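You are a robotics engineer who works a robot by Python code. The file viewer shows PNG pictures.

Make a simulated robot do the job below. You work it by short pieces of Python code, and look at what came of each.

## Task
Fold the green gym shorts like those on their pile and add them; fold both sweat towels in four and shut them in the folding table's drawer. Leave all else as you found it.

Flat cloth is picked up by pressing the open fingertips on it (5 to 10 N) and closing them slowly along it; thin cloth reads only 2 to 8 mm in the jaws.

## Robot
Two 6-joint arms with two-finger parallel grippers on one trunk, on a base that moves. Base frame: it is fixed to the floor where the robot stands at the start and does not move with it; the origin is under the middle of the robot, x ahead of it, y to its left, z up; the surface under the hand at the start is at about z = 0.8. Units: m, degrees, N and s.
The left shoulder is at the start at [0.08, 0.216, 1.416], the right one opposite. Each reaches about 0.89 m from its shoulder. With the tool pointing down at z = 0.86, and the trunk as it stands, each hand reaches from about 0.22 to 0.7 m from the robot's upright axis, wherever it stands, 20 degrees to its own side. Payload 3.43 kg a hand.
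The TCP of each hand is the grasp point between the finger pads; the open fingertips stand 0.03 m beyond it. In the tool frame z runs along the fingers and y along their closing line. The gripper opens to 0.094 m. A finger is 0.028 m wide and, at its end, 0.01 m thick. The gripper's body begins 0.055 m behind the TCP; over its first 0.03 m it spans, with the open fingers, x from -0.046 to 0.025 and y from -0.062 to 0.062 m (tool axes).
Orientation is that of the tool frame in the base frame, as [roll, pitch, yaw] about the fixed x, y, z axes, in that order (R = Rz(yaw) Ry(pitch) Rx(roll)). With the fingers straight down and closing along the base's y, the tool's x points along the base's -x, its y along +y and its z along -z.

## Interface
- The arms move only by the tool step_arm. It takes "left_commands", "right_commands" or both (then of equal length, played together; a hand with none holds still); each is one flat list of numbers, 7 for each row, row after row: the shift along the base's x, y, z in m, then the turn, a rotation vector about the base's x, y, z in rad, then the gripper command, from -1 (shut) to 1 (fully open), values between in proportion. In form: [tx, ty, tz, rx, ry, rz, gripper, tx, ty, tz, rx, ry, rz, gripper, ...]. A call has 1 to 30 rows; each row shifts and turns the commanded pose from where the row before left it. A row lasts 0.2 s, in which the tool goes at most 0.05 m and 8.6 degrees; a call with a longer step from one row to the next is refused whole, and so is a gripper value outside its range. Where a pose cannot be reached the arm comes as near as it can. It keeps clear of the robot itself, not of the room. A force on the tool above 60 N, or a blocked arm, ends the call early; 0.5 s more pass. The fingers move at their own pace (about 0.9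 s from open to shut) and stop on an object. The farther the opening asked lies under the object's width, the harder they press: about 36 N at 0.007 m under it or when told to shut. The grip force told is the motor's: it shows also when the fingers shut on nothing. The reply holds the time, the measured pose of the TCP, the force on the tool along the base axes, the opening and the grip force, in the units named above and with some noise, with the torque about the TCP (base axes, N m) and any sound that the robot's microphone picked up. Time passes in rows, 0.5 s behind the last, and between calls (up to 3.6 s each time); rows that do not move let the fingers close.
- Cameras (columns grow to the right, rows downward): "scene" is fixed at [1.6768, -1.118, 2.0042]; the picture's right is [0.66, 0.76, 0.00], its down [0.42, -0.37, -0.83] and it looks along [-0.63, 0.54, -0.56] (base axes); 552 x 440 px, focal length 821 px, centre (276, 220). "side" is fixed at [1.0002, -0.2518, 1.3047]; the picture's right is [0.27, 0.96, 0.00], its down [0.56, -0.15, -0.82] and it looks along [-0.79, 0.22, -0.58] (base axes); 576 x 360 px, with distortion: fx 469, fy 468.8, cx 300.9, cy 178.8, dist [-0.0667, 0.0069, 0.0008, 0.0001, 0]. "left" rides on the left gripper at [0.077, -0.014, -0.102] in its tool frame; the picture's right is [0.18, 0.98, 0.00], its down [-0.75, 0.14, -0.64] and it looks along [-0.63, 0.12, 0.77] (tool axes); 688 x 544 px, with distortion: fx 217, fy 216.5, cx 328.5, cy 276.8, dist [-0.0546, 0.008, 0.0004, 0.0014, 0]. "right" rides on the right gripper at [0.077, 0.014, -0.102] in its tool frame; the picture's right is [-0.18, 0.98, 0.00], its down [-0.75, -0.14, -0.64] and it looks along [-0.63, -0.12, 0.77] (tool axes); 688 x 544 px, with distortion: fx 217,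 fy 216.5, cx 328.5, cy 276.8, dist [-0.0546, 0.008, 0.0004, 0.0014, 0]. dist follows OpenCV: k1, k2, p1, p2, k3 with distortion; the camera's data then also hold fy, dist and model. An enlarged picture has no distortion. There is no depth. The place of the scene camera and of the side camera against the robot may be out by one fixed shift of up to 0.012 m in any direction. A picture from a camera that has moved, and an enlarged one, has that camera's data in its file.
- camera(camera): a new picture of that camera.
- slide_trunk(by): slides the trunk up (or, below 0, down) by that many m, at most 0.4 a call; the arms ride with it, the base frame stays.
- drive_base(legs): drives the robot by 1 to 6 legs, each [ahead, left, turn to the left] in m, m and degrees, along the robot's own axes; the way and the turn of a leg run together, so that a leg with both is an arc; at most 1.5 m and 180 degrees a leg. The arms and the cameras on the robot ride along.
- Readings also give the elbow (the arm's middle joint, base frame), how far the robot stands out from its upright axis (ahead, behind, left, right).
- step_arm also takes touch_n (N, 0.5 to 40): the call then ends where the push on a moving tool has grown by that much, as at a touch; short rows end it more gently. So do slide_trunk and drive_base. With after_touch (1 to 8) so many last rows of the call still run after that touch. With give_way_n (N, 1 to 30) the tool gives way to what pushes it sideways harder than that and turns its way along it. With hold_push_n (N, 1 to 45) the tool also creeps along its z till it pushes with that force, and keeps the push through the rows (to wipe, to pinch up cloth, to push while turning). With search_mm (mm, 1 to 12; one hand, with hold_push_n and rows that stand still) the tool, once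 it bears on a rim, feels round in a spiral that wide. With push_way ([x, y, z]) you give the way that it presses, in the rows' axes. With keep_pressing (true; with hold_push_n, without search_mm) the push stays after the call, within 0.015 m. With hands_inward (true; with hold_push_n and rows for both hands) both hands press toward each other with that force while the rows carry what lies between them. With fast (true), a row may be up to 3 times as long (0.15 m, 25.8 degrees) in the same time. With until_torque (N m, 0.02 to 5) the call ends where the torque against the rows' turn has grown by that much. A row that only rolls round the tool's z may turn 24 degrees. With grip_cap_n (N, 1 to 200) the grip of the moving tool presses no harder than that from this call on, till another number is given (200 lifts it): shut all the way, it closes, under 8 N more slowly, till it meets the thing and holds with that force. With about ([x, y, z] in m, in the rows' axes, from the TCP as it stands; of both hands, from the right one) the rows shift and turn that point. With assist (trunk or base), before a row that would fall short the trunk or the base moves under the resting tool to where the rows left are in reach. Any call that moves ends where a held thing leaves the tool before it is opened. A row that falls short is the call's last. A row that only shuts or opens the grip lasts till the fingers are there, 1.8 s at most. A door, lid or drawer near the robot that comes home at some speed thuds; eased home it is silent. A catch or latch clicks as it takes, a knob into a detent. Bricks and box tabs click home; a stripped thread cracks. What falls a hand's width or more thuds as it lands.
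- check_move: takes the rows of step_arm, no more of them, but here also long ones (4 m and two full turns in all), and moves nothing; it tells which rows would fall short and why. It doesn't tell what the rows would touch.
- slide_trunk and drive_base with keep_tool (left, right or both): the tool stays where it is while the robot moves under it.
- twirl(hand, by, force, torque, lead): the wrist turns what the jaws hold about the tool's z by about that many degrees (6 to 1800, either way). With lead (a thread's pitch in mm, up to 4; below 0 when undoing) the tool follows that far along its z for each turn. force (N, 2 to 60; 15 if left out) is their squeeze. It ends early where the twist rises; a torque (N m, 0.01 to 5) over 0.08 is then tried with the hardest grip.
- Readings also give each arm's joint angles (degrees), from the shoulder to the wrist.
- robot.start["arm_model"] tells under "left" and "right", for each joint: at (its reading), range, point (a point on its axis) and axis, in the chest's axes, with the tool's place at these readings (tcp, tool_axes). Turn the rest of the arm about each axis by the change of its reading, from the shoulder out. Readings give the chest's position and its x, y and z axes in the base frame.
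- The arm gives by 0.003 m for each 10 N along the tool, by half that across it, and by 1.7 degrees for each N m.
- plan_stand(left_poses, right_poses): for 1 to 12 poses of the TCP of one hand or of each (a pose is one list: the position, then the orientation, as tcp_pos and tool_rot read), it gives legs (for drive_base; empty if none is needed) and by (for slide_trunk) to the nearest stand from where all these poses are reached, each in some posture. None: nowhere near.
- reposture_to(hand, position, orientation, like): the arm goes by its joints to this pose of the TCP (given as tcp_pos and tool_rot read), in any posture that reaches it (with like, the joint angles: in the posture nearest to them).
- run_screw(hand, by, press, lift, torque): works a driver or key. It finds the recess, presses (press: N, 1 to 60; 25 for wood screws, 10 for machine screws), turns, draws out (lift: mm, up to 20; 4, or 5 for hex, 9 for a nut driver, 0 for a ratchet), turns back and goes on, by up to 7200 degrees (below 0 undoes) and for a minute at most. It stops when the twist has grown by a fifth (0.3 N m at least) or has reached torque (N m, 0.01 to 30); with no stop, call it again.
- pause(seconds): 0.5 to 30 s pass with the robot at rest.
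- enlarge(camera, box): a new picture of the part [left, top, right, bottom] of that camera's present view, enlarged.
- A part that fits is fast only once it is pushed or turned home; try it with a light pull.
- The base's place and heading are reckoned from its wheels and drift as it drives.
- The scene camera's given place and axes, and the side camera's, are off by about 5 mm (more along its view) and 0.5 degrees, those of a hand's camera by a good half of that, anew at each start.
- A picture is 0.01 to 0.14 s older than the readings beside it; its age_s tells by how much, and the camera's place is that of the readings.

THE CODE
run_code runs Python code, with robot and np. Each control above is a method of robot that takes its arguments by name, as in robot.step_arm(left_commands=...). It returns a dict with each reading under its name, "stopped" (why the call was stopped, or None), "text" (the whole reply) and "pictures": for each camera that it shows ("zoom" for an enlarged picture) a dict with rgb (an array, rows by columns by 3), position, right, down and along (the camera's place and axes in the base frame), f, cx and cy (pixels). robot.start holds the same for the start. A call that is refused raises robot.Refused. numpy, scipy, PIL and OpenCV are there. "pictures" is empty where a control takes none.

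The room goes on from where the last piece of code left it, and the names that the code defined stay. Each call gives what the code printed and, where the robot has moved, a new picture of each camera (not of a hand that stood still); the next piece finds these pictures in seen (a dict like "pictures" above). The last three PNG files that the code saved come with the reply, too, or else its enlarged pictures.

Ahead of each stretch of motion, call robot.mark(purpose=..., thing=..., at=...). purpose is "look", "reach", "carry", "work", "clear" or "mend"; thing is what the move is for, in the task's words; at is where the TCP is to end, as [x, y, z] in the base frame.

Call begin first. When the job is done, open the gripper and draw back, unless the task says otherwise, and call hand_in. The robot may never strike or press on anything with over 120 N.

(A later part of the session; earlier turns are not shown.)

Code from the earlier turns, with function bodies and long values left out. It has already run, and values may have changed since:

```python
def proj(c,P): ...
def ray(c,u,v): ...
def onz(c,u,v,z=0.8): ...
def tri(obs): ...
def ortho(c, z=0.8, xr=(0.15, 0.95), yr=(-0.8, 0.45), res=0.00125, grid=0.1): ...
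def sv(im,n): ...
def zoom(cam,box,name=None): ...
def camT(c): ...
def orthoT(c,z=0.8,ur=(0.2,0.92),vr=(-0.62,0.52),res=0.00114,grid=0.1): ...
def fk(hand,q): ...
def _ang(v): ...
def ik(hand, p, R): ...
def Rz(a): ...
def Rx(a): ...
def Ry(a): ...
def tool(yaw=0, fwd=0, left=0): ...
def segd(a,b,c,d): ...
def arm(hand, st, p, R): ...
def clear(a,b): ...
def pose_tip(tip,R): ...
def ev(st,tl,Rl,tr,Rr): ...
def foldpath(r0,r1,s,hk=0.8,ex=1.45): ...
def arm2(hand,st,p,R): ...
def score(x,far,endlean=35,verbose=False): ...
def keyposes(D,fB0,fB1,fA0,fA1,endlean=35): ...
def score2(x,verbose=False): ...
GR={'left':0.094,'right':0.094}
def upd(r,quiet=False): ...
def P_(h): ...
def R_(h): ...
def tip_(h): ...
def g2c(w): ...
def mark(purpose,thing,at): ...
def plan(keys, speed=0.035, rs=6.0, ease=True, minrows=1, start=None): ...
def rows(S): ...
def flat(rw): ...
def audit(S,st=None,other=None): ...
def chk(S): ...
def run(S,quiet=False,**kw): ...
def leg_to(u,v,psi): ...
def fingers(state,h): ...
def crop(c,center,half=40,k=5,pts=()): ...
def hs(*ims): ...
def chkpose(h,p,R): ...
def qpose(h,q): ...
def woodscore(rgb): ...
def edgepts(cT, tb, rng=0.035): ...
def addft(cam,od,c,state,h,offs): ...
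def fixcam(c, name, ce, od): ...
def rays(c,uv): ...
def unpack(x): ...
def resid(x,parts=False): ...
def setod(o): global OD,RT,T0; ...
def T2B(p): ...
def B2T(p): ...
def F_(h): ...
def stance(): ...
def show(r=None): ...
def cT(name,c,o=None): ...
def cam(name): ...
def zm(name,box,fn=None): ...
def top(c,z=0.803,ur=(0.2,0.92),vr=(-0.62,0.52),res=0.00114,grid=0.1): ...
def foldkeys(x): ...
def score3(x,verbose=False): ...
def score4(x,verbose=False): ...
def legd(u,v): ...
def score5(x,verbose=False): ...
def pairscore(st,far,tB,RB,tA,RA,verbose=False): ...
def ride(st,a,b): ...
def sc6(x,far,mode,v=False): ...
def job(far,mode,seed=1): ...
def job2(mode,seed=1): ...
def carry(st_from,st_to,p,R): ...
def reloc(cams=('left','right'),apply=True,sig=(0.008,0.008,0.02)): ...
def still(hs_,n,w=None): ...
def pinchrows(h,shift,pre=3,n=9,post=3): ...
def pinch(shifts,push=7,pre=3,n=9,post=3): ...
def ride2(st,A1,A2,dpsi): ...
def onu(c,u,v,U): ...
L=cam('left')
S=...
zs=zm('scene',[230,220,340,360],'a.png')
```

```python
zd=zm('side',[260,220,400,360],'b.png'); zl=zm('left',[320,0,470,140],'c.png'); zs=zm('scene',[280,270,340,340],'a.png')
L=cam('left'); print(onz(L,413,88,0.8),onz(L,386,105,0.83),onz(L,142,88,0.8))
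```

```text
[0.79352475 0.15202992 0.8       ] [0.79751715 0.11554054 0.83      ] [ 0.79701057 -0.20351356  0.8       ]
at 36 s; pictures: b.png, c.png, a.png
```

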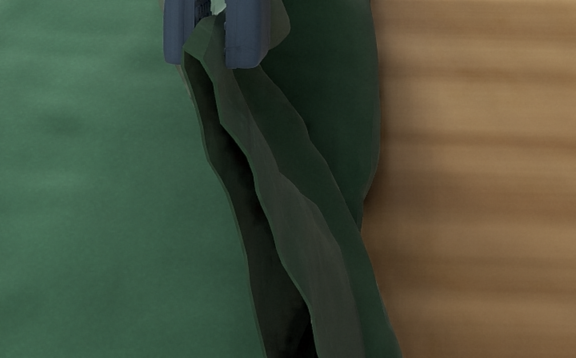

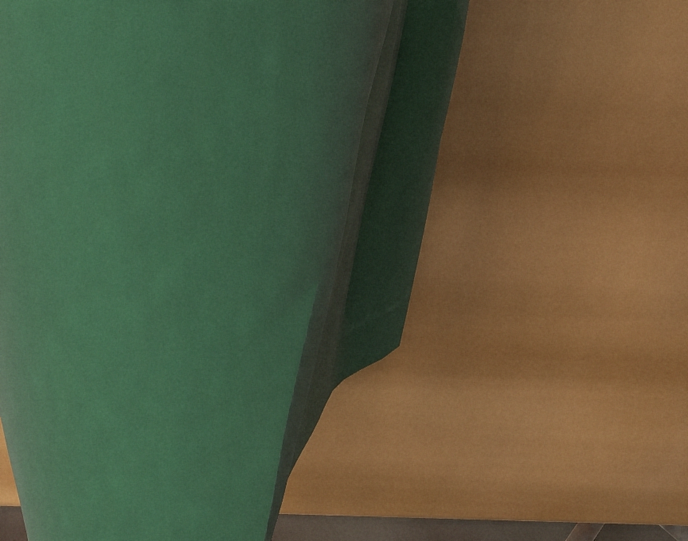

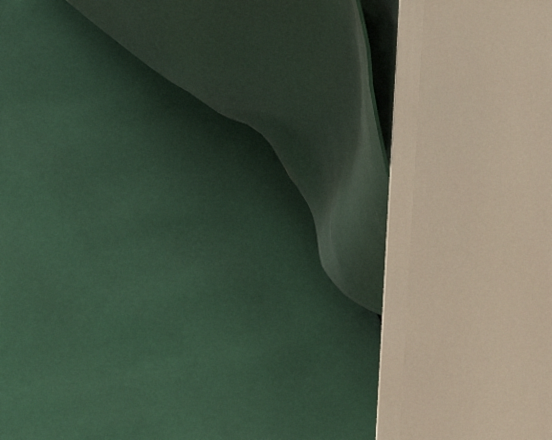

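```python
def lowpts(tip,R):
    p=pose_tip(tip,R); pts=[p+R@np.array([x,y,-0.055]) for x in(-0.046,0.025) for y in(-0.062,0.062)]+[p+R@np.array([0.1,0,-0.095])]
    return np.array(pts)
for yw,fw,lf in((0,28,10),(0,33,5),(-10,33,8),(-15,32,8),(-15,28,5),(-20,30,10)):
    R=tool(yw,fw,lf); print(yw,fw,lf,lowpts((0.768,-0.135,0.822),R)[:,2].min().round(3),end=' '); pairscore(stance(),'left',(0.768,-0.135,0.822),R,(0.349,0.0,0.82),tool(-3,5,15),True)
```

```text
0 28 10 0.874 unreach 0.004629933696295052
0 33 5 0.872 [ -0.001   0.23  -55.777   1.3  ] far [  9.  47.   0.  38. -29. -67.  52.] near [ -43.   20.    0.   90.   16. -107.   -4.] clear 0.058 leg 0.319 [0.42 0.07 1.08] [0.02 0.01 0.97]
-10 33 8 0.87 [ -0.001   0.23  -55.777   1.3  ] far [ 10.  44.   0.  44. -27. -66.  40.] near [ -43.   20.    0.   90.   16. -107.   -4.] clear 0.06 leg 0.319 [0.42 0.09 1.07] [0.02 0.01 0.97]
-15 32 8 0.872 [ -0.001   0.23  -55.777   1.3  ] far [ 11.  42.   0.  47. -24. -66.  33.] near [ -43.   20.    0.   90.   16. -107.   -4.] clear 0.059 leg 0.319 [0.42 0.09 1.06] [0.02 0.01 0.97]
-15 28 5 0.88 [ -0.001   0.23  -55.777   1.3  ] far [ 12.  44.   0.  45. -18. -68.  31.] near [ -43.   20.    0.   90.   16. -107.   -4.] clear 0.069 leg 0.319 [0.43 0.09 1.07] [0.02 0.01 0.97]
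-20 30 10 0.871 [ -0.001   0.23  -55.777   1.3  ] far [ 11.  43.   0.  47. -22. -67.  26.] near [ -43.   20.    0.   90.   16. -107.   -4.] clear 0.062 leg 0.319 [0.42 0.09 1.06] [0.02 0.01 0.97]
at 36 s; pictures: none, as the robot has not moved
```

```python
S=plan({'left':[((0.763,-0.04,0.96),tool(-11,29,8)),((0.768,-0.11,0.872),tool(-13,27,11)),((0.768,-0.135,0.824),tool(-13,27,12))],
        'right':[((0.35,0.027,0.872),tool(-8,13,16)),((0.349,0.008,0.842),tool(-5,8,18)),((0.348,0.0,0.822),tool(-3,5,20))]},speed=0.02)
if audit(S):
    mark('work','green gym shorts (lay the left half on the right)',(0.755,-0.14,0.85))
    run(S)
    zs=zm('scene',[180,210,340,390],'a.png'); zd=zm('side',[100,140,400,360],'b.png'); zl=zm('left',[150,0,520,290],'c.png')
```

```text
rows 16 unreach [] margin (4.8, 'left', 0, 'joint', 4) clear (0.043, 8) elbow z 0.96 max dq 7
left joints allow a turn about the tool's z of: [200.0, -130.0] | right joints allow a turn about the tool's z of: [170.0, -160.0]
  left tip [ 0.7684 -0.1355  0.8237] z [ 0.49  0.08 -0.87] w 0.0085 gF 31.6 F [-2.7 -2.2 -0.3] q [ 10.  51.   0.  33. -26. -68.  36.]
  right tip [0.3485 0.0001 0.8223] z [ 0.1   0.34 -0.93] w 0.0087 gF 23.3 F [ 0.6 -0.4  2.3] q [ -41.   21.    0.   88.   22. -107.   -4.]
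  stance [ -0.001   0.23  -55.777   1.3  ] t 39.3
at 39 s; pictures: scene, right, left, side, a.png, b.png, c.png
```

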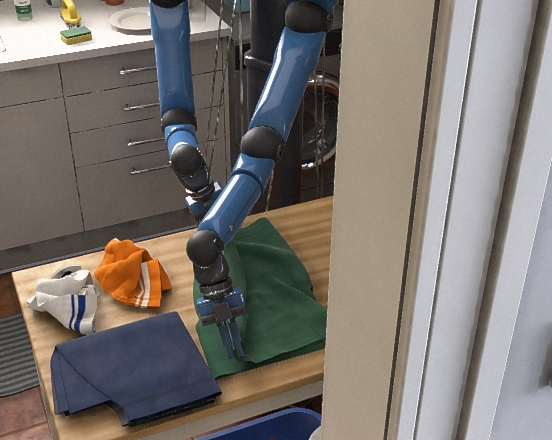

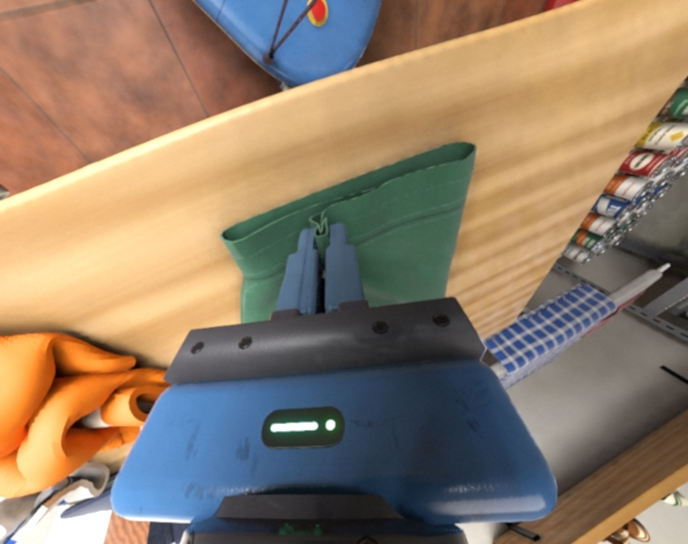

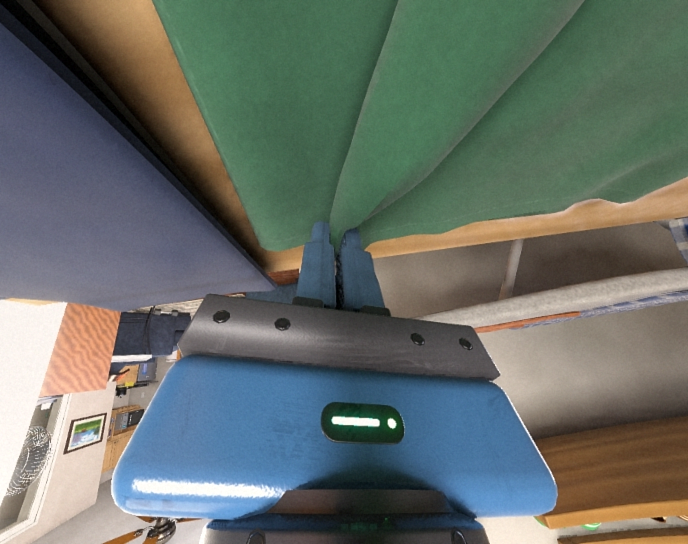

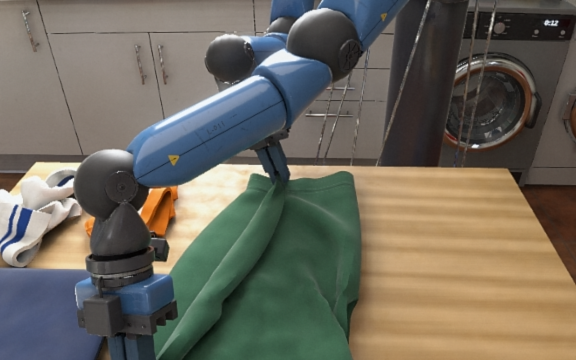

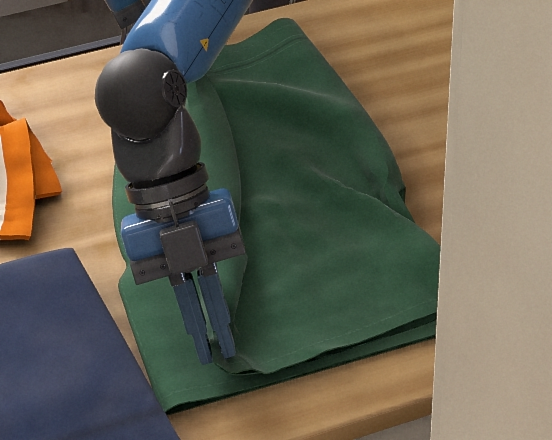

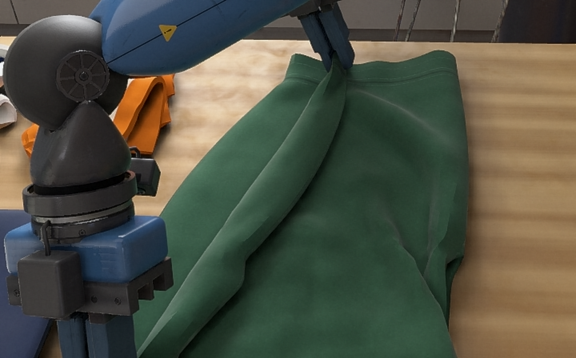

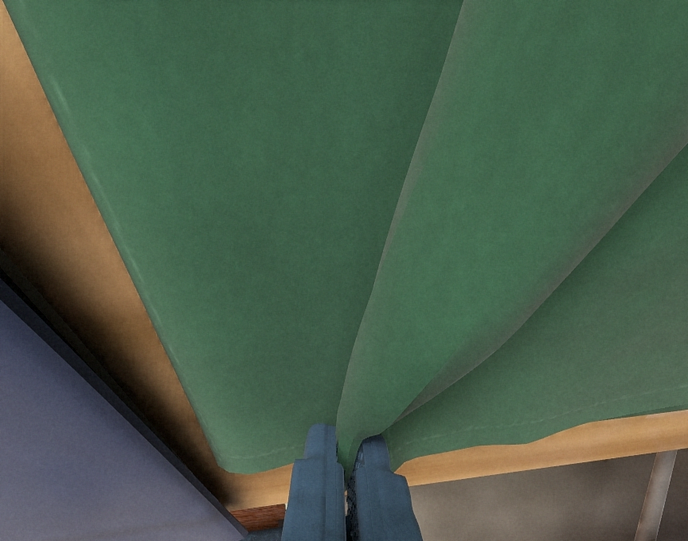

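```python
def keyE(E,R,w,side=1): return (np.array(E)-side*(w/2)*R[:,1],R,w)
KL=[keyE((0.768,-0.128,0.821),tool(-10,25,-6),0.014),keyE((0.768,-0.130,0.819),tool(-7,23,-24),0.04),keyE((0.768,-0.15,0.819),tool(-5,22,-30),0.065),keyE((0.768,-0.185,0.82),tool(-5,22,-30),0.065),keyE((0.766,-0.205,0.845),tool(-5,23,-28),0.065),keyE((0.755,-0.205,0.90),tool(-5,24,-20),0.065)]
KR=[keyE((0.348,0.006,0.82),tool(-3,3,5),0.014),keyE((0.348,0.004,0.817),tool(-3,2,-8),0.04),keyE((0.348,-0.018,0.817),tool(-3,2,-13),0.065),keyE((0.348,-0.053,0.818),tool(-3,2,-15),0.065),keyE((0.345,-0.075,0.84),tool(-3,6,-14),0.065),keyE((0.335,-0.085,0.885),tool(-3,15,-8),0.065)]
GR['left']=GR['right']=0.0
S=plan({'left':KL,'right':KR},speed=0.016,rs=6)
audit(S); chk(S)
for p,R,w in S['left']:
    t=p+0.03*R[:,2]; print((t-(w/2+0.01)*R[:,1]).round(3),(t+(w/2+0.01)*R[:,1]).round(3),round(w,3))
```

```text
rows 17 unreach [] margin (2.3, 'right', 7, 'joint', 0) clear (0.037, 7) elbow z 0.97 max dq 6
check: every row is in reach
[ 0.766 -0.145  0.822] [ 0.771 -0.126  0.826] 0.0
[ 0.766 -0.146  0.821] [ 0.77  -0.125  0.825] 0.002
[ 0.765 -0.148  0.821] [ 0.77  -0.122  0.823] 0.006
[ 0.764 -0.15   0.822] [ 0.77  -0.12   0.821] 0.011
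[ 0.764 -0.153  0.824] [ 0.77  -0.117  0.819] 0.016
[ 0.763 -0.159  0.828] [ 0.77  -0.116  0.818] 0.025
[ 0.763 -0.168  0.834] [ 0.769 -0.118  0.816] 0.034
[ 0.762 -0.179  0.841] [ 0.769 -0.122  0.815] 0.043
[ 0.762 -0.199  0.851] [ 0.769 -0.132  0.815] 0.056
[ 0.762 -0.219  0.857] [ 0.769 -0.146  0.814] 0.065
[ 0.762 -0.237  0.857] [ 0.769 -0.163  0.815] 0.065
[ 0.762 -0.251  0.858] [ 0.769 -0.178  0.815] 0.065
[ 0.762 -0.264  0.867] [ 0.768 -0.19   0.826] 0.065
[ 0.76  -0.271  0.881] [ 0.767 -0.196  0.842] 0.065
[ 0.758 -0.273  0.894] [ 0.764 -0.196  0.857] 0.065
[ 0.754 -0.274  0.907] [ 0.761 -0.196  0.874] 0.065
[ 0.751 -0.275  0.919] [ 0.758 -0.196  0.888] 0.065
[ 0.749 -0.275  0.926] [ 0.756 -0.196  0.897] 0.065
at 39 s; pictures: scene, side
```

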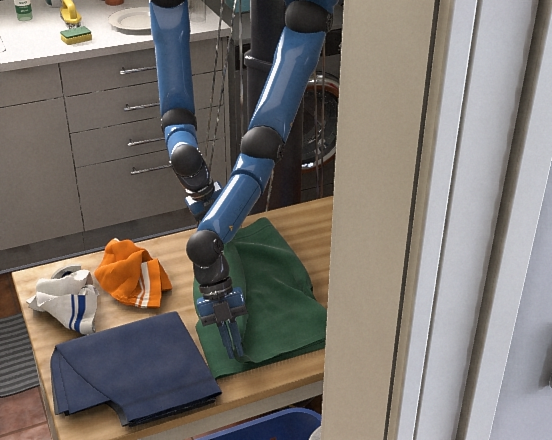

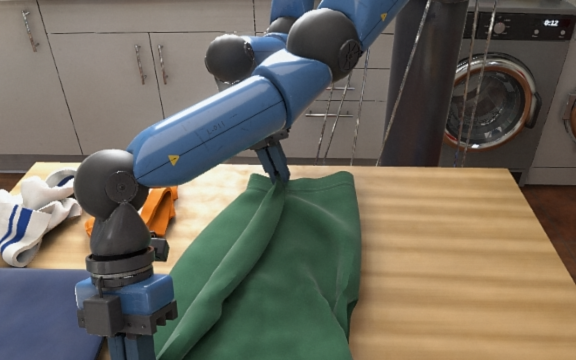

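```python
mark('clear','green gym shorts (let go, rolling the edge open)',(0.74,-0.23,0.94))
run(S)
zs=zm('scene',[160,210,340,390],'a.png'); zd=zm('side',[100,140,400,360],'b.png')
```

```text
left joints allow a turn about the tool's z of: [210.0, -120.0] | right joints allow a turn about the tool's z of: [180.0, -150.0]
  left tip [ 0.7522 -0.2348  0.9111] z [ 0.38 -0.34 -0.86] w 0.0653 gF 0.0 F [ 0.3 -1.8 -2.6] q [ 11.  50.   0.  49.  -1. -69.  44.]
  right tip [ 0.333  -0.1167  0.89  ] z [ 0.25 -0.15 -0.96] w 0.0648 gF 0.1 F [ 0.2 -2.  -0.9] q [ -39.   17.    0.  107.   -4. -108.  -17.]
  stance [ -0.001   0.23  -55.777   1.3  ] t 43.3
at 43 s; pictures: scene, right, left, side, a.png, b.png
```

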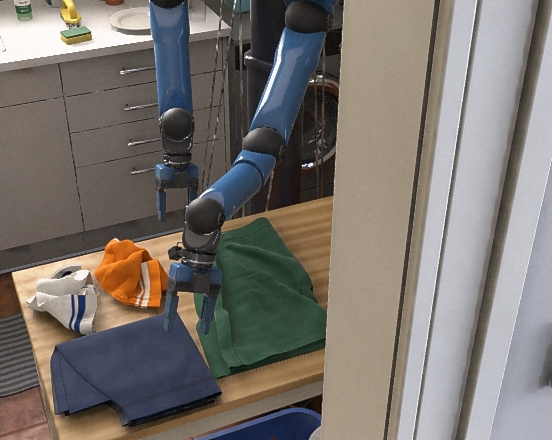

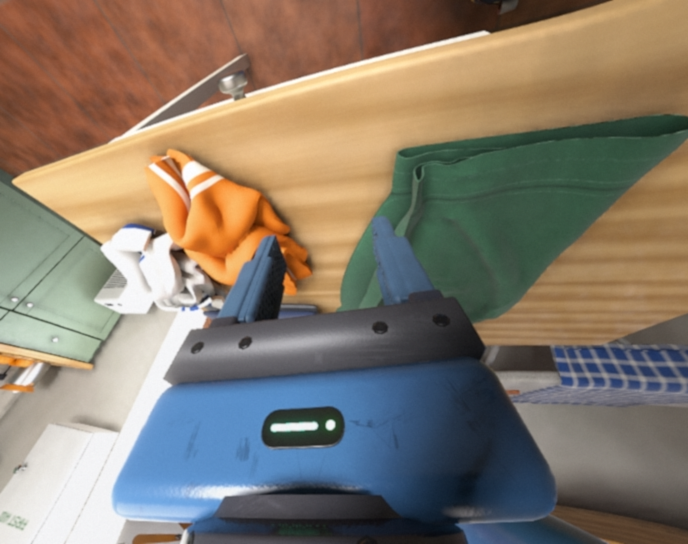

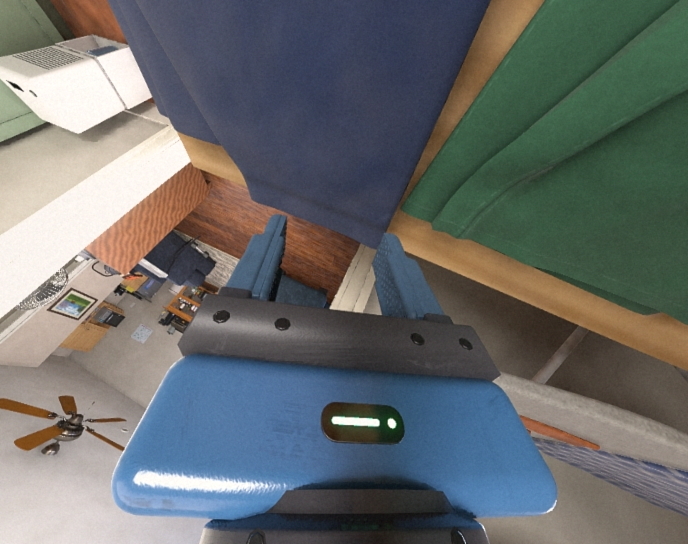

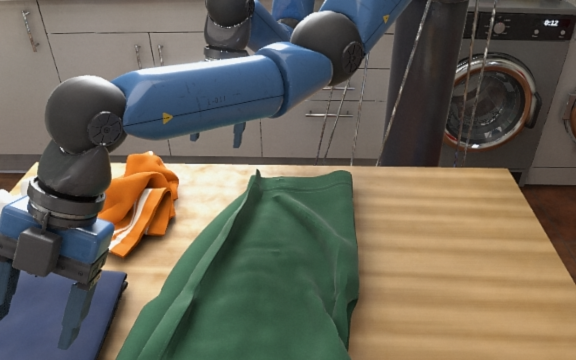

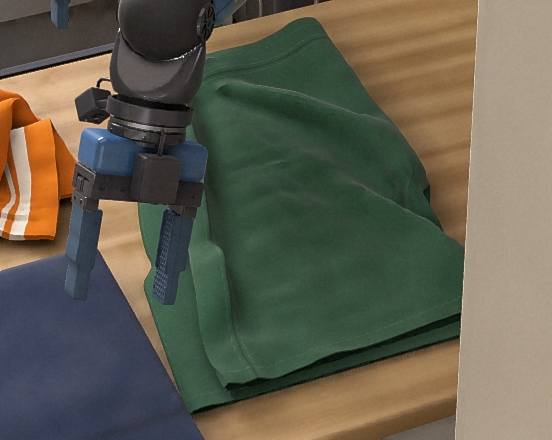

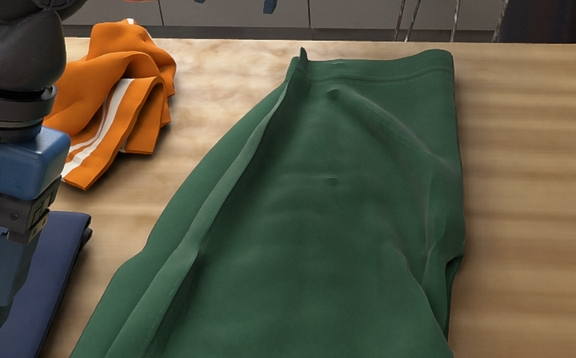

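```python
zr=zm('right',[330,110,490,300],'a.png'); zl=zm('left',[390,0,688,280],'b.png')
sv(hs(top(zs,0.812,(0.28,0.86),(-0.25,0.2),0.001,0.05),top(zd,0.812,(0.28,0.86),(-0.25,0.2),0.001,0.05)),'c.png')
print('waist top',tri([(cam('right'),418,168),(zd,303,49)]))
```

```text
waist top (array([ 0.3225967 , -0.04363741,  0.82756699]), [0.0018806769459194389, 0.0018806769459194575])
at 43 s; pictures: a.png, b.png, c.png
```

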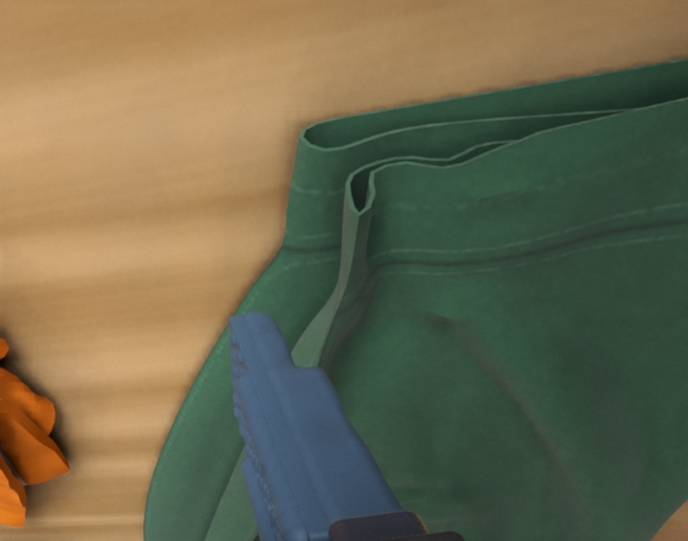

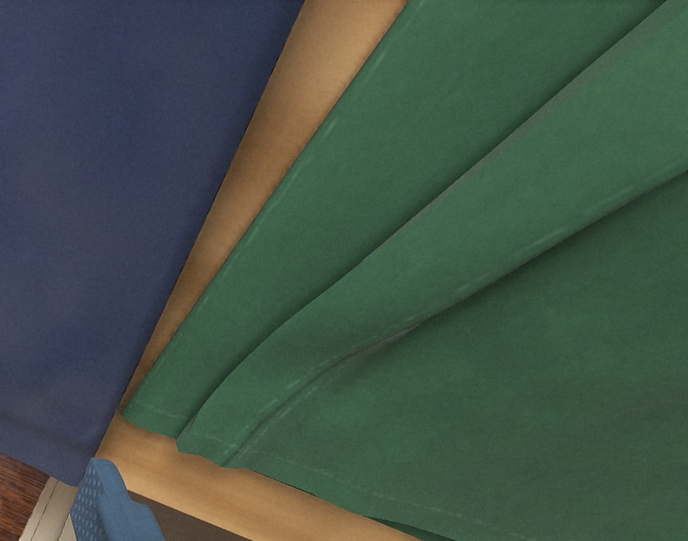

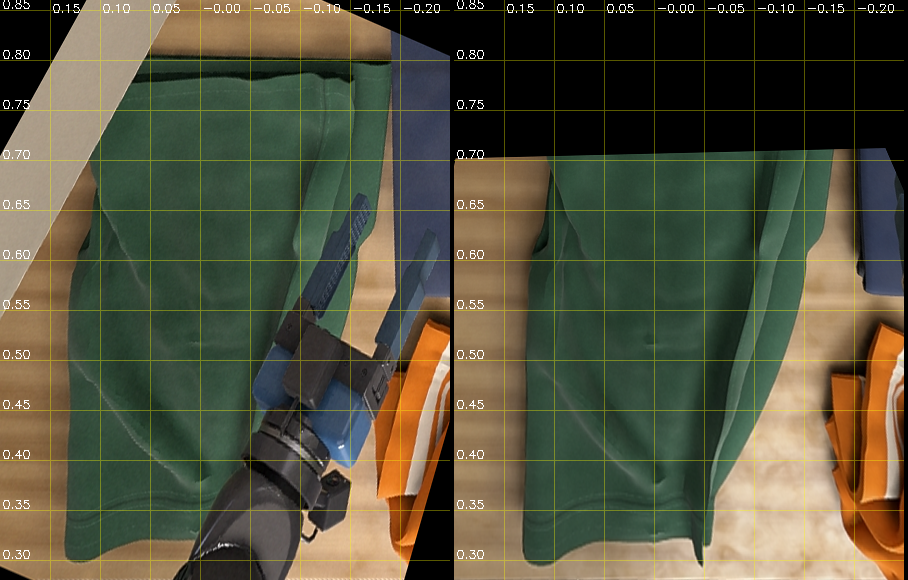

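```python
Y=-108
KL=[((0.67,-0.11,0.885),tool(-58,14,0),0.085),((0.602,-0.05,0.84),tool(Y,10),0.094),((0.596,-0.058,0.8105),tool(Y,10),0.094)]
KR=[((0.29,-0.2,0.91),tool(-25,20,-4),0.065),((0.25,-0.28,0.92),tool(-45,22,0),0.065),((0.245,-0.29,0.92),tool(-48,22,0),0.065)]
S=plan({'left':KL,'right':KR},speed=0.025,rs=8); ok=audit(S)
if ok:
    mark('work','green gym shorts (smooth the seam edge flat)',(0.596,-0.055,0.84))
    run(S)
    zd=zm('side',[100,140,400,360],'b.png')
```

```text
rows 16 unreach [] margin (6.4, 'left', 14, 'joint', 4) clear (0.108, 0) elbow z 0.96 max dq 9
left joints allow a turn about the tool's z of: [100.0, -240.0] | right joints allow a turn about the tool's z of: [160.0, -180.0]
  left tip [ 0.5956 -0.0585  0.8107] z [-0.06 -0.17 -0.98] w 0.094 gF 0.0 F [ 1.5 -0.2  0.9] q [  18.   24.    0.   84.   10. -104.  -68.]
  right tip [ 0.2447 -0.2904  0.9199] z [ 0.26 -0.27 -0.93] w 0.0648 gF 0.1 F [-0.1  0.6  0. ] q [ -16.   18.    0.  111.   -3. -107.    7.]
  stance [ -0.001   0.23  -55.777   1.3  ] t 46.8
at 47 s; pictures: scene, right, left, side, b.png
```

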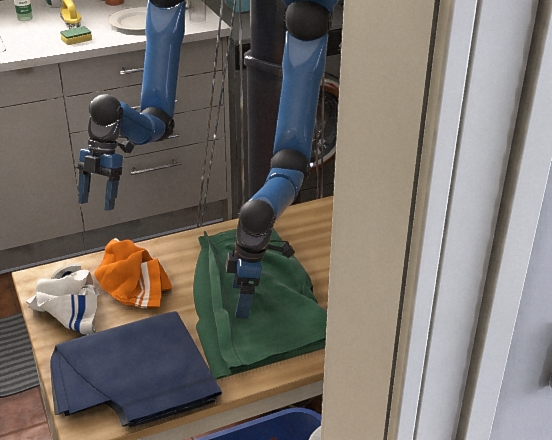

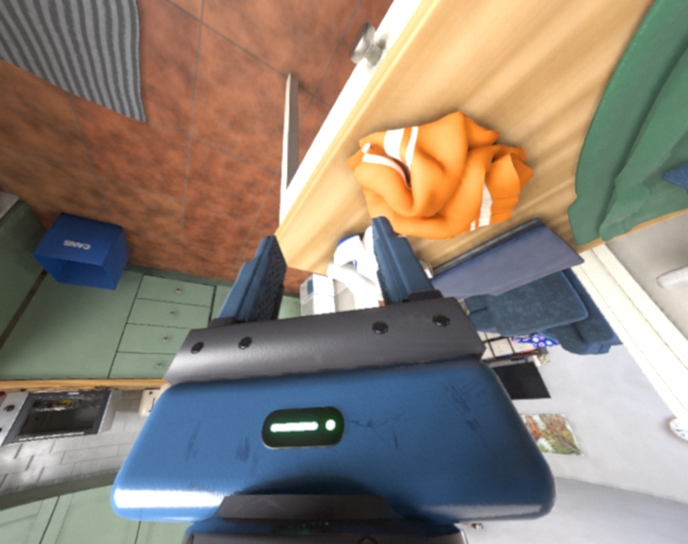

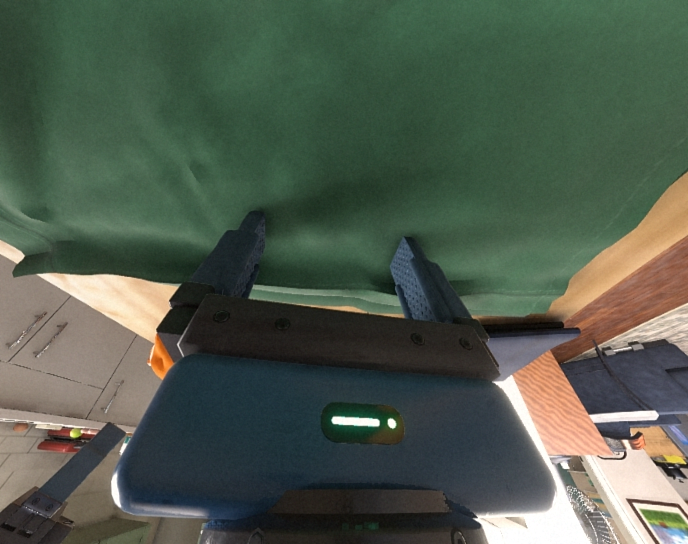

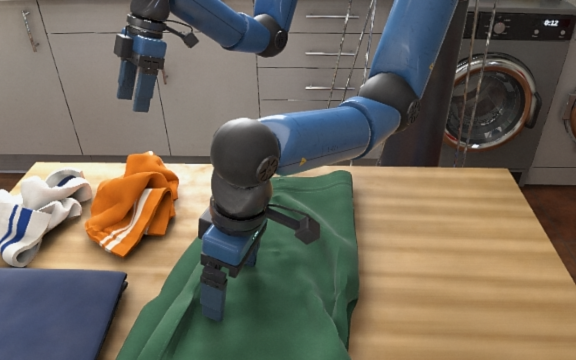

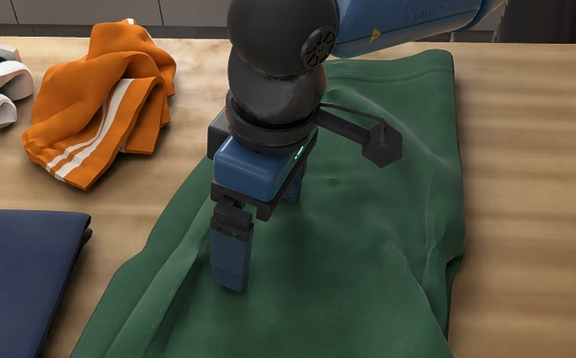

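```python
S=plan({'left':[((0.589,-0.08,0.8125),tool(Y,10)),((0.578,-0.115,0.8115),tool(Y,10)),((0.566,-0.153,0.8115),tool(Y,8)),((0.56,-0.165,0.828),tool(Y,8)),((0.54,-0.15,0.872),tool(Y+5,12))]},speed=0.014)
if audit(S):
    mark('work','green gym shorts (smooth the seam edge flat)',(0.565,-0.155,0.84))
    run(S)
    zs=zm('scene',[160,210,340,390],'a.png'); zd=zm('side',[100,140,400,360],'b.png')
```

```text
rows 14 unreach [] margin (7.2, 'left', 14, 'joint', 4) clear (0.22, 14) elbow z 0.98 max dq 4
left joints allow a turn about the tool's z of: [120.0, -220.0]
  left tip [ 0.5401 -0.1492  0.8715] z [-0.05 -0.2  -0.98] w 0.094 gF 0.1 F [ 1.9 -2.5 -0.8] q [   6.   28.    0.   87.   10. -108.  -50.]
  right tip [ 0.2448 -0.2902  0.9198] z [ 0.26 -0.27 -0.93] w 0.0648 gF 0.0 F [0.2 0.6 0. ] q [ -16.   18.    0.  111.   -3. -107.    7.]
  stance [ -0.001   0.23  -55.777   1.3  ] t 50.1
at 50 s; pictures: scene, left, side, a.png, b.png
```

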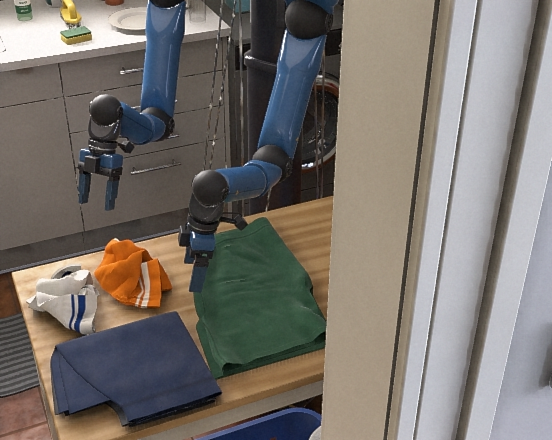

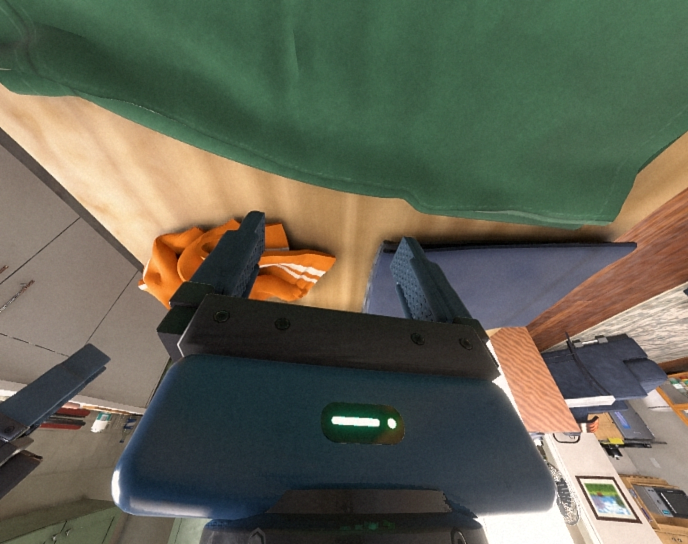

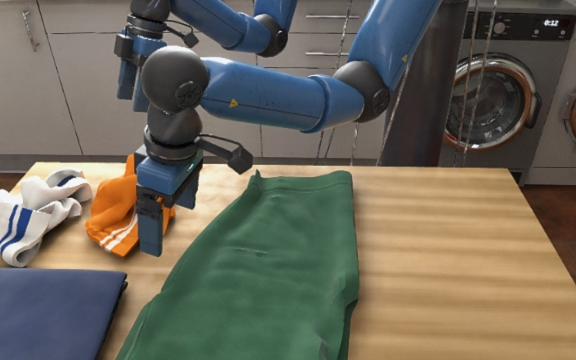

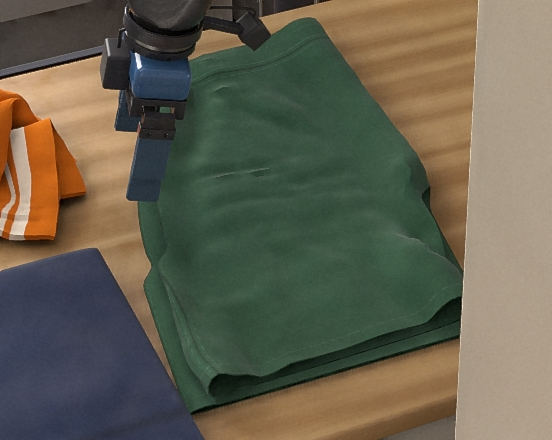

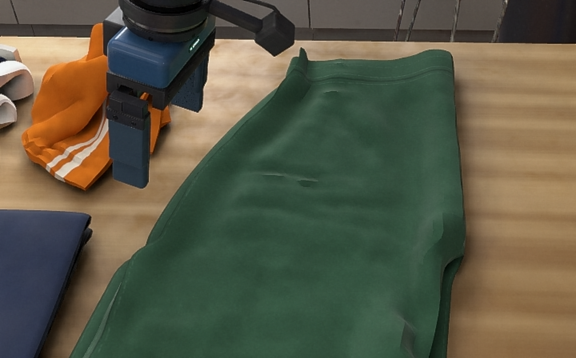

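```python
sv(hs(top(zs,0.812,(0.28,0.86),(-0.25,0.2),0.001,0.05),top(zd,0.812,(0.28,0.86),(-0.25,0.2),0.001,0.05)),'c.png')
s=stance()
for hh in (1.30,1.36):
  print('h',hh)
  for u,z in((0.35,0.85),(0.35,0.808),(0.42,0.88),(0.5,0.95),(0.578,0.975),(0.66,0.95),(0.74,0.88),(0.778,0.83),(0.84,0.825)):
    okl=[]
    for lf in range(-30,61,5):
        R=tool(-90,0,lf); a=arm('left',s[:3]+(hh,),pose_tip((u,0.04,z),R),R)
        if a and a['mg'].min()>2 and a['q'][3]>14: okl.append(lf)
    print(u,z,okl)
```

```text
h 1.3
0.35 0.85 [30, 35, 40, 45, 50, 55, 60]
0.35 0.808 [10, 15, 20, 25, 30, 35, 40, 45, 50, 55, 60]
0.42 0.88 [30, 35, 40, 45, 50, 55, 60]
0.5 0.95 [40, 45, 50, 55, 60]
0.578 0.975 [35, 40, 45, 50, 55, 60]
0.66 0.95 [25, 30, 35, 40, 45, 50, 55, 60]
0.74 0.88 [-20, -15, -10, -5, 0, 5, 10, 15, 20, 25, 30, 35, 40, 45, 50, 55, 60]
0.778 0.83 [-5, 0, 5, 10, 15, 20, 25, 30, 35, 40, 45, 50, 55, 60]
0.84 0.825 [10, 15, 20, 25, 30, 35, 40, 45, 50, 55, 60]
h 1.36
0.35 0.85 [0, 5, 10, 15, 20, 25, 30, 35, 40, 45, 50, 55, 60]
0.35 0.808 [-15, -10, -5, 0, 5, 10, 15, 20, 25, 30, 35, 40, 45, 50, 55, 60]
0.42 0.88 [10, 15, 20, 25, 30, 35, 40, 45, 50, 55, 60]
0.5 0.95 [25, 30, 35, 40, 45, 50, 55, 60]
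0.578 0.975 [25, 30, 35, 40, 45, 50, 55, 60]
0.66 0.95 [15, 20, 25, 30, 35, 40, 45, 50, 55, 60]
0.74 0.88 [-15, -10, -5, 0, 5, 10, 15, 20, 25, 30, 35, 40, 45, 50, 55, 60]
0.778 0.83 [0, 5, 10, 15, 20, 25, 30, 35, 40, 45, 50, 55, 60]
0.84 0.825 [15, 20, 25, 30, 35, 40, 45, 50, 55, 60]
at 50 s; pictures: c.png
```

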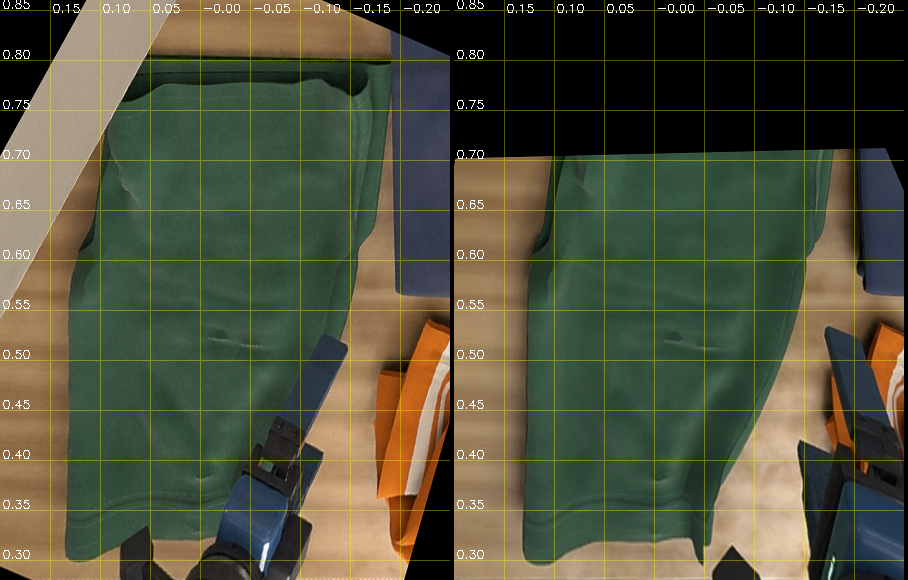

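```python
mark('reach','green gym shorts (waistband)',(0.345,0.03,0.85))
upd(robot.slide_trunk(by=1.36-stance()[3]),True)
S=plan({'left':[((0.42,-0.02,0.885),tool(-94,4,16),0.07),((0.352,0.028,0.845),tool(-90,0,10),0.065),((0.346,0.03,0.826),tool(-90,0,8),0.065)]},speed=0.03)
if audit(S):
    run(S)
    L=cam('left'); sv(top(L,0.803,(0.26,0.46),(-0.1,0.17),0.0004,0.02),'a.png')
```

```text
rows 11 unreach [] margin (5.0, 'left', 3, 'joint', 4) clear (0.169, 7) elbow z 1.0 max dq 7
left joints allow a turn about the tool's z of: [150.0, -190.0]
  left tip [0.3451 0.0303 0.8266] z [ 0.14 -0.   -0.99] w 0.066 gF 0.1 F [ 0.5 -0.8  0.2] q [ -14.  -13.    0.  121.   -8. -105.  -22.]
  right tip [ 0.2451 -0.2899  0.9794] z [ 0.26 -0.27 -0.93] w 0.0648 gF 0.0 F [-0.2 -1.   0.1] q [ -16.   18.    0.  111.   -3. -107.    7.]
  stance [ -0.001   0.23  -55.777   1.36 ] t 54.1
at 54 s; pictures: scene, right, left, side, a.png
```

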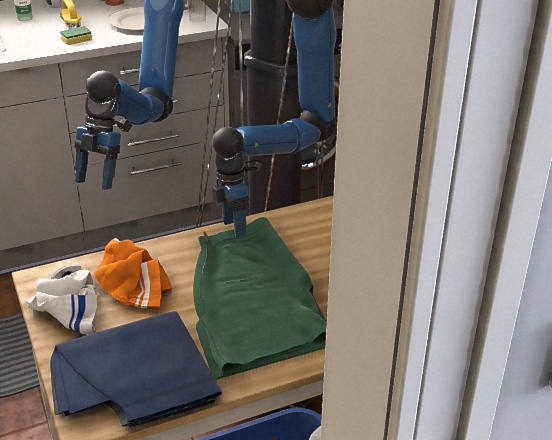

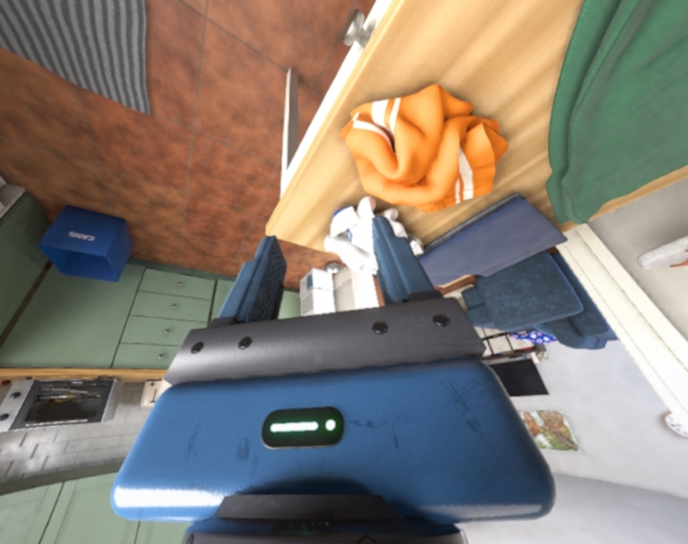

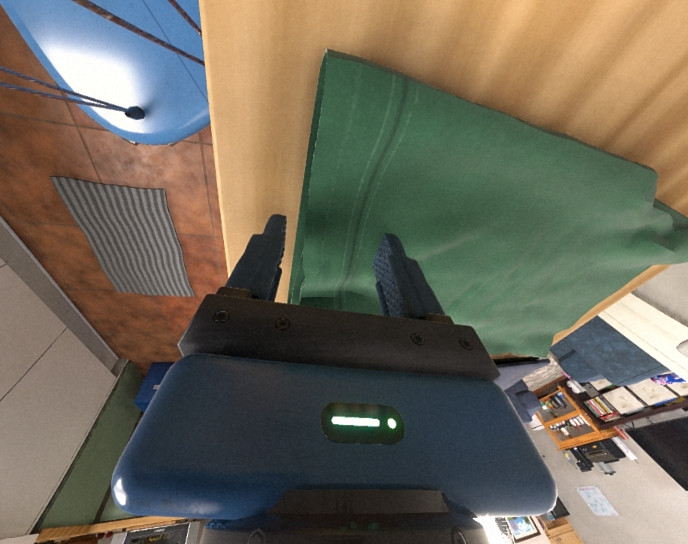

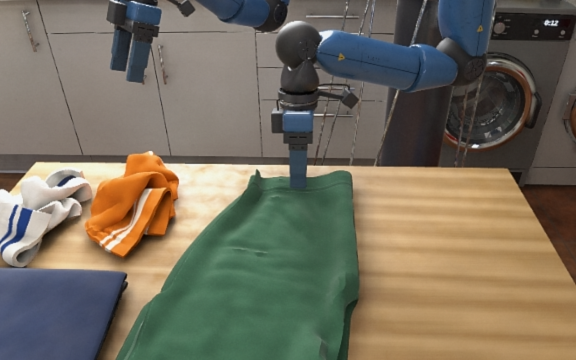

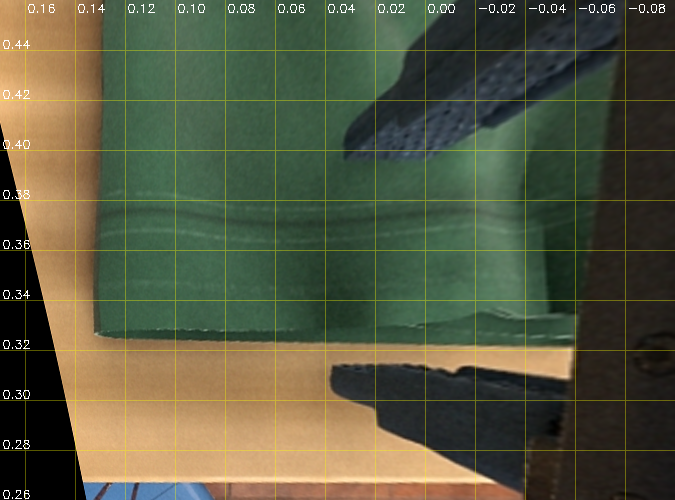

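```python
S=plan({'left':[((0.35,0.03,0.8075),tool(-90,0,8),0.065)]},speed=0.01)
run(S,quiet=True)
def scoop(h,Rf,w0,w1,side,n=10,pre=5,post=3):
    # keeps the inner edge of the finger on `side` (tool y sign) fixed; Rf(w) gives the orientation
    R0=R_(h); E=tip_(h)+side*(w0/2)*R0[:,1]; L=[(P_(h),R0,w0)]*(pre+1)
    for i in range(1,n+1):
        w=w0+(w1-w0)*i/n; R=Rf(w)@Rf(w0).T@R0
        L.append((pose_tip(E-side*(w/2)*R[:,1],R),R,w))
    L+= [(L[-1][0],L[-1][1],0.0)]*post
    return L
S={'left':scoop('left',lambda w:tool(-90,0,np.degrees(np.arcsin(0.0095/(w+0.008)))),0.065,0.022,1)}
audit(S)
mark('work','green gym shorts (pinch waistband)',(0.365,0.03,0.835))
run(S,hold_push_n=7)
zl=zm('left',[240,100,440,310],'a.png'); zs=zm('side',[230,130,370,230],'c.png')
```

```text
rows 18 unreach [] margin (13.7, 'left', 0, 'joint', 4) clear (0.181, 18) elbow z 1.0 max dq 2
left joints allow a turn about the tool's z of: [150.0, -190.0]
  left tip [0.3728 0.0292 0.8083] z [ 0.33 -0.   -0.94] w 0.0061 gF 15.3 F [ 1.  -0.9  6. ] q [-18. -14.   0. 116. -19. -96. -20.]
  right tip [ 0.2448 -0.2897  0.9797] z [ 0.26 -0.27 -0.93] w 0.0648 gF 0.0 F [-0.5 -0.2  0.3] q [ -16.   18.    0.  111.   -3. -107.    7.]
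  stance [ -0.001   0.23  -55.777   1.36 ] t 63.5
at 63 s; pictures: scene, left, side, a.png, c.png
```

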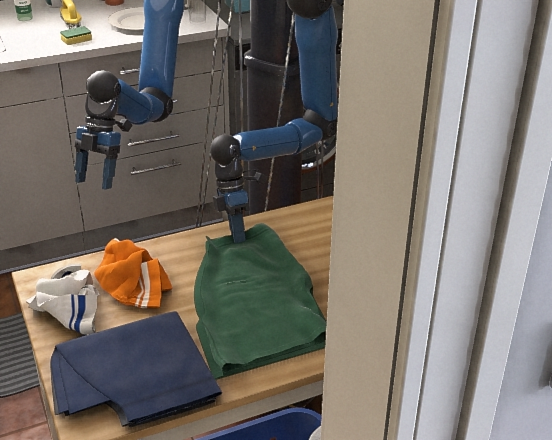

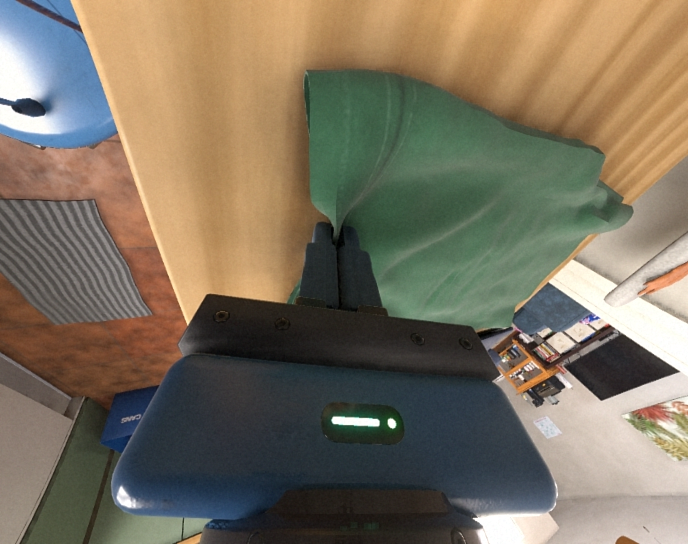

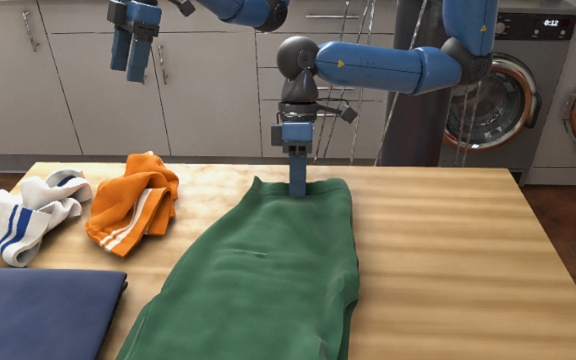

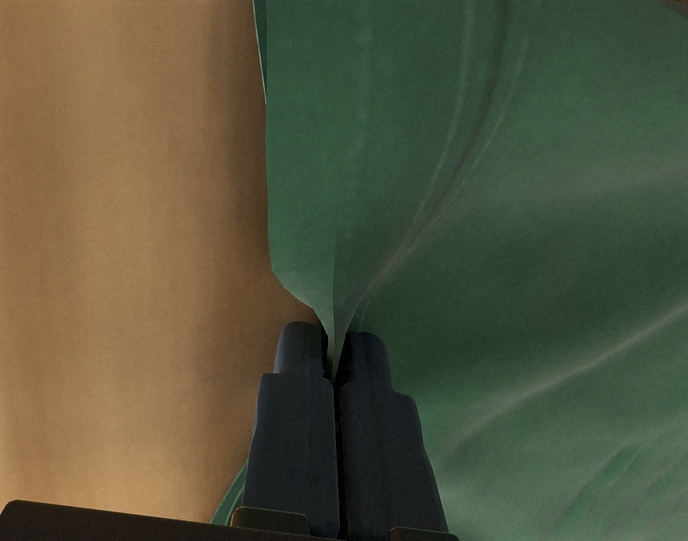

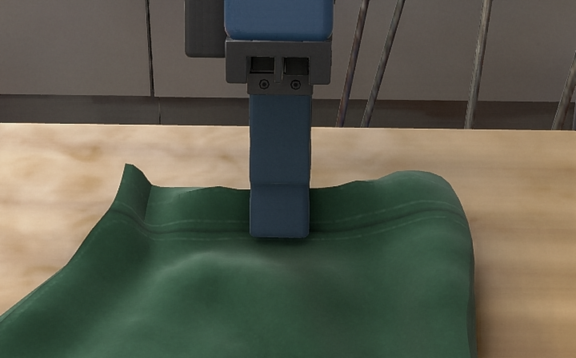

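```python
S=plan({'left':[((0.376,0.03,0.83),tool(-90,0,19)),((0.382,0.03,0.852),tool(-90,0,19))]},speed=0.015)
mark('work','green gym shorts (fold crosswise)',(0.372,0.03,0.88))
run(S)
zl=zm('left',[220,40,440,310],'a.png'); zs=zm('side',[230,130,370,230],'c.png'); zc=zm('scene',[185,205,295,275],'b.png')
```

```text
left joints allow a turn about the tool's z of: [140.0, -190.0]
  left tip [0.3817 0.0305 0.8491] z [ 0.32  0.   -0.95] w 0.0046 gF 36.2 F [ 1.1 -3.  -2.6] q [ -16.  -13.    0.  123.  -18. -104.  -24.]
  right tip [ 0.2453 -0.2899  0.9796] z [ 0.26 -0.27 -0.93] w 0.0648 gF 0.1 F [-0.2 -0.1  0.4] q [ -16.   18.    0.  111.   -3. -107.    7.]
  stance [ -0.001   0.23  -55.777   1.36 ] t 64.7
at 65 s; pictures: scene, left, side, a.png, c.png, b.png
```

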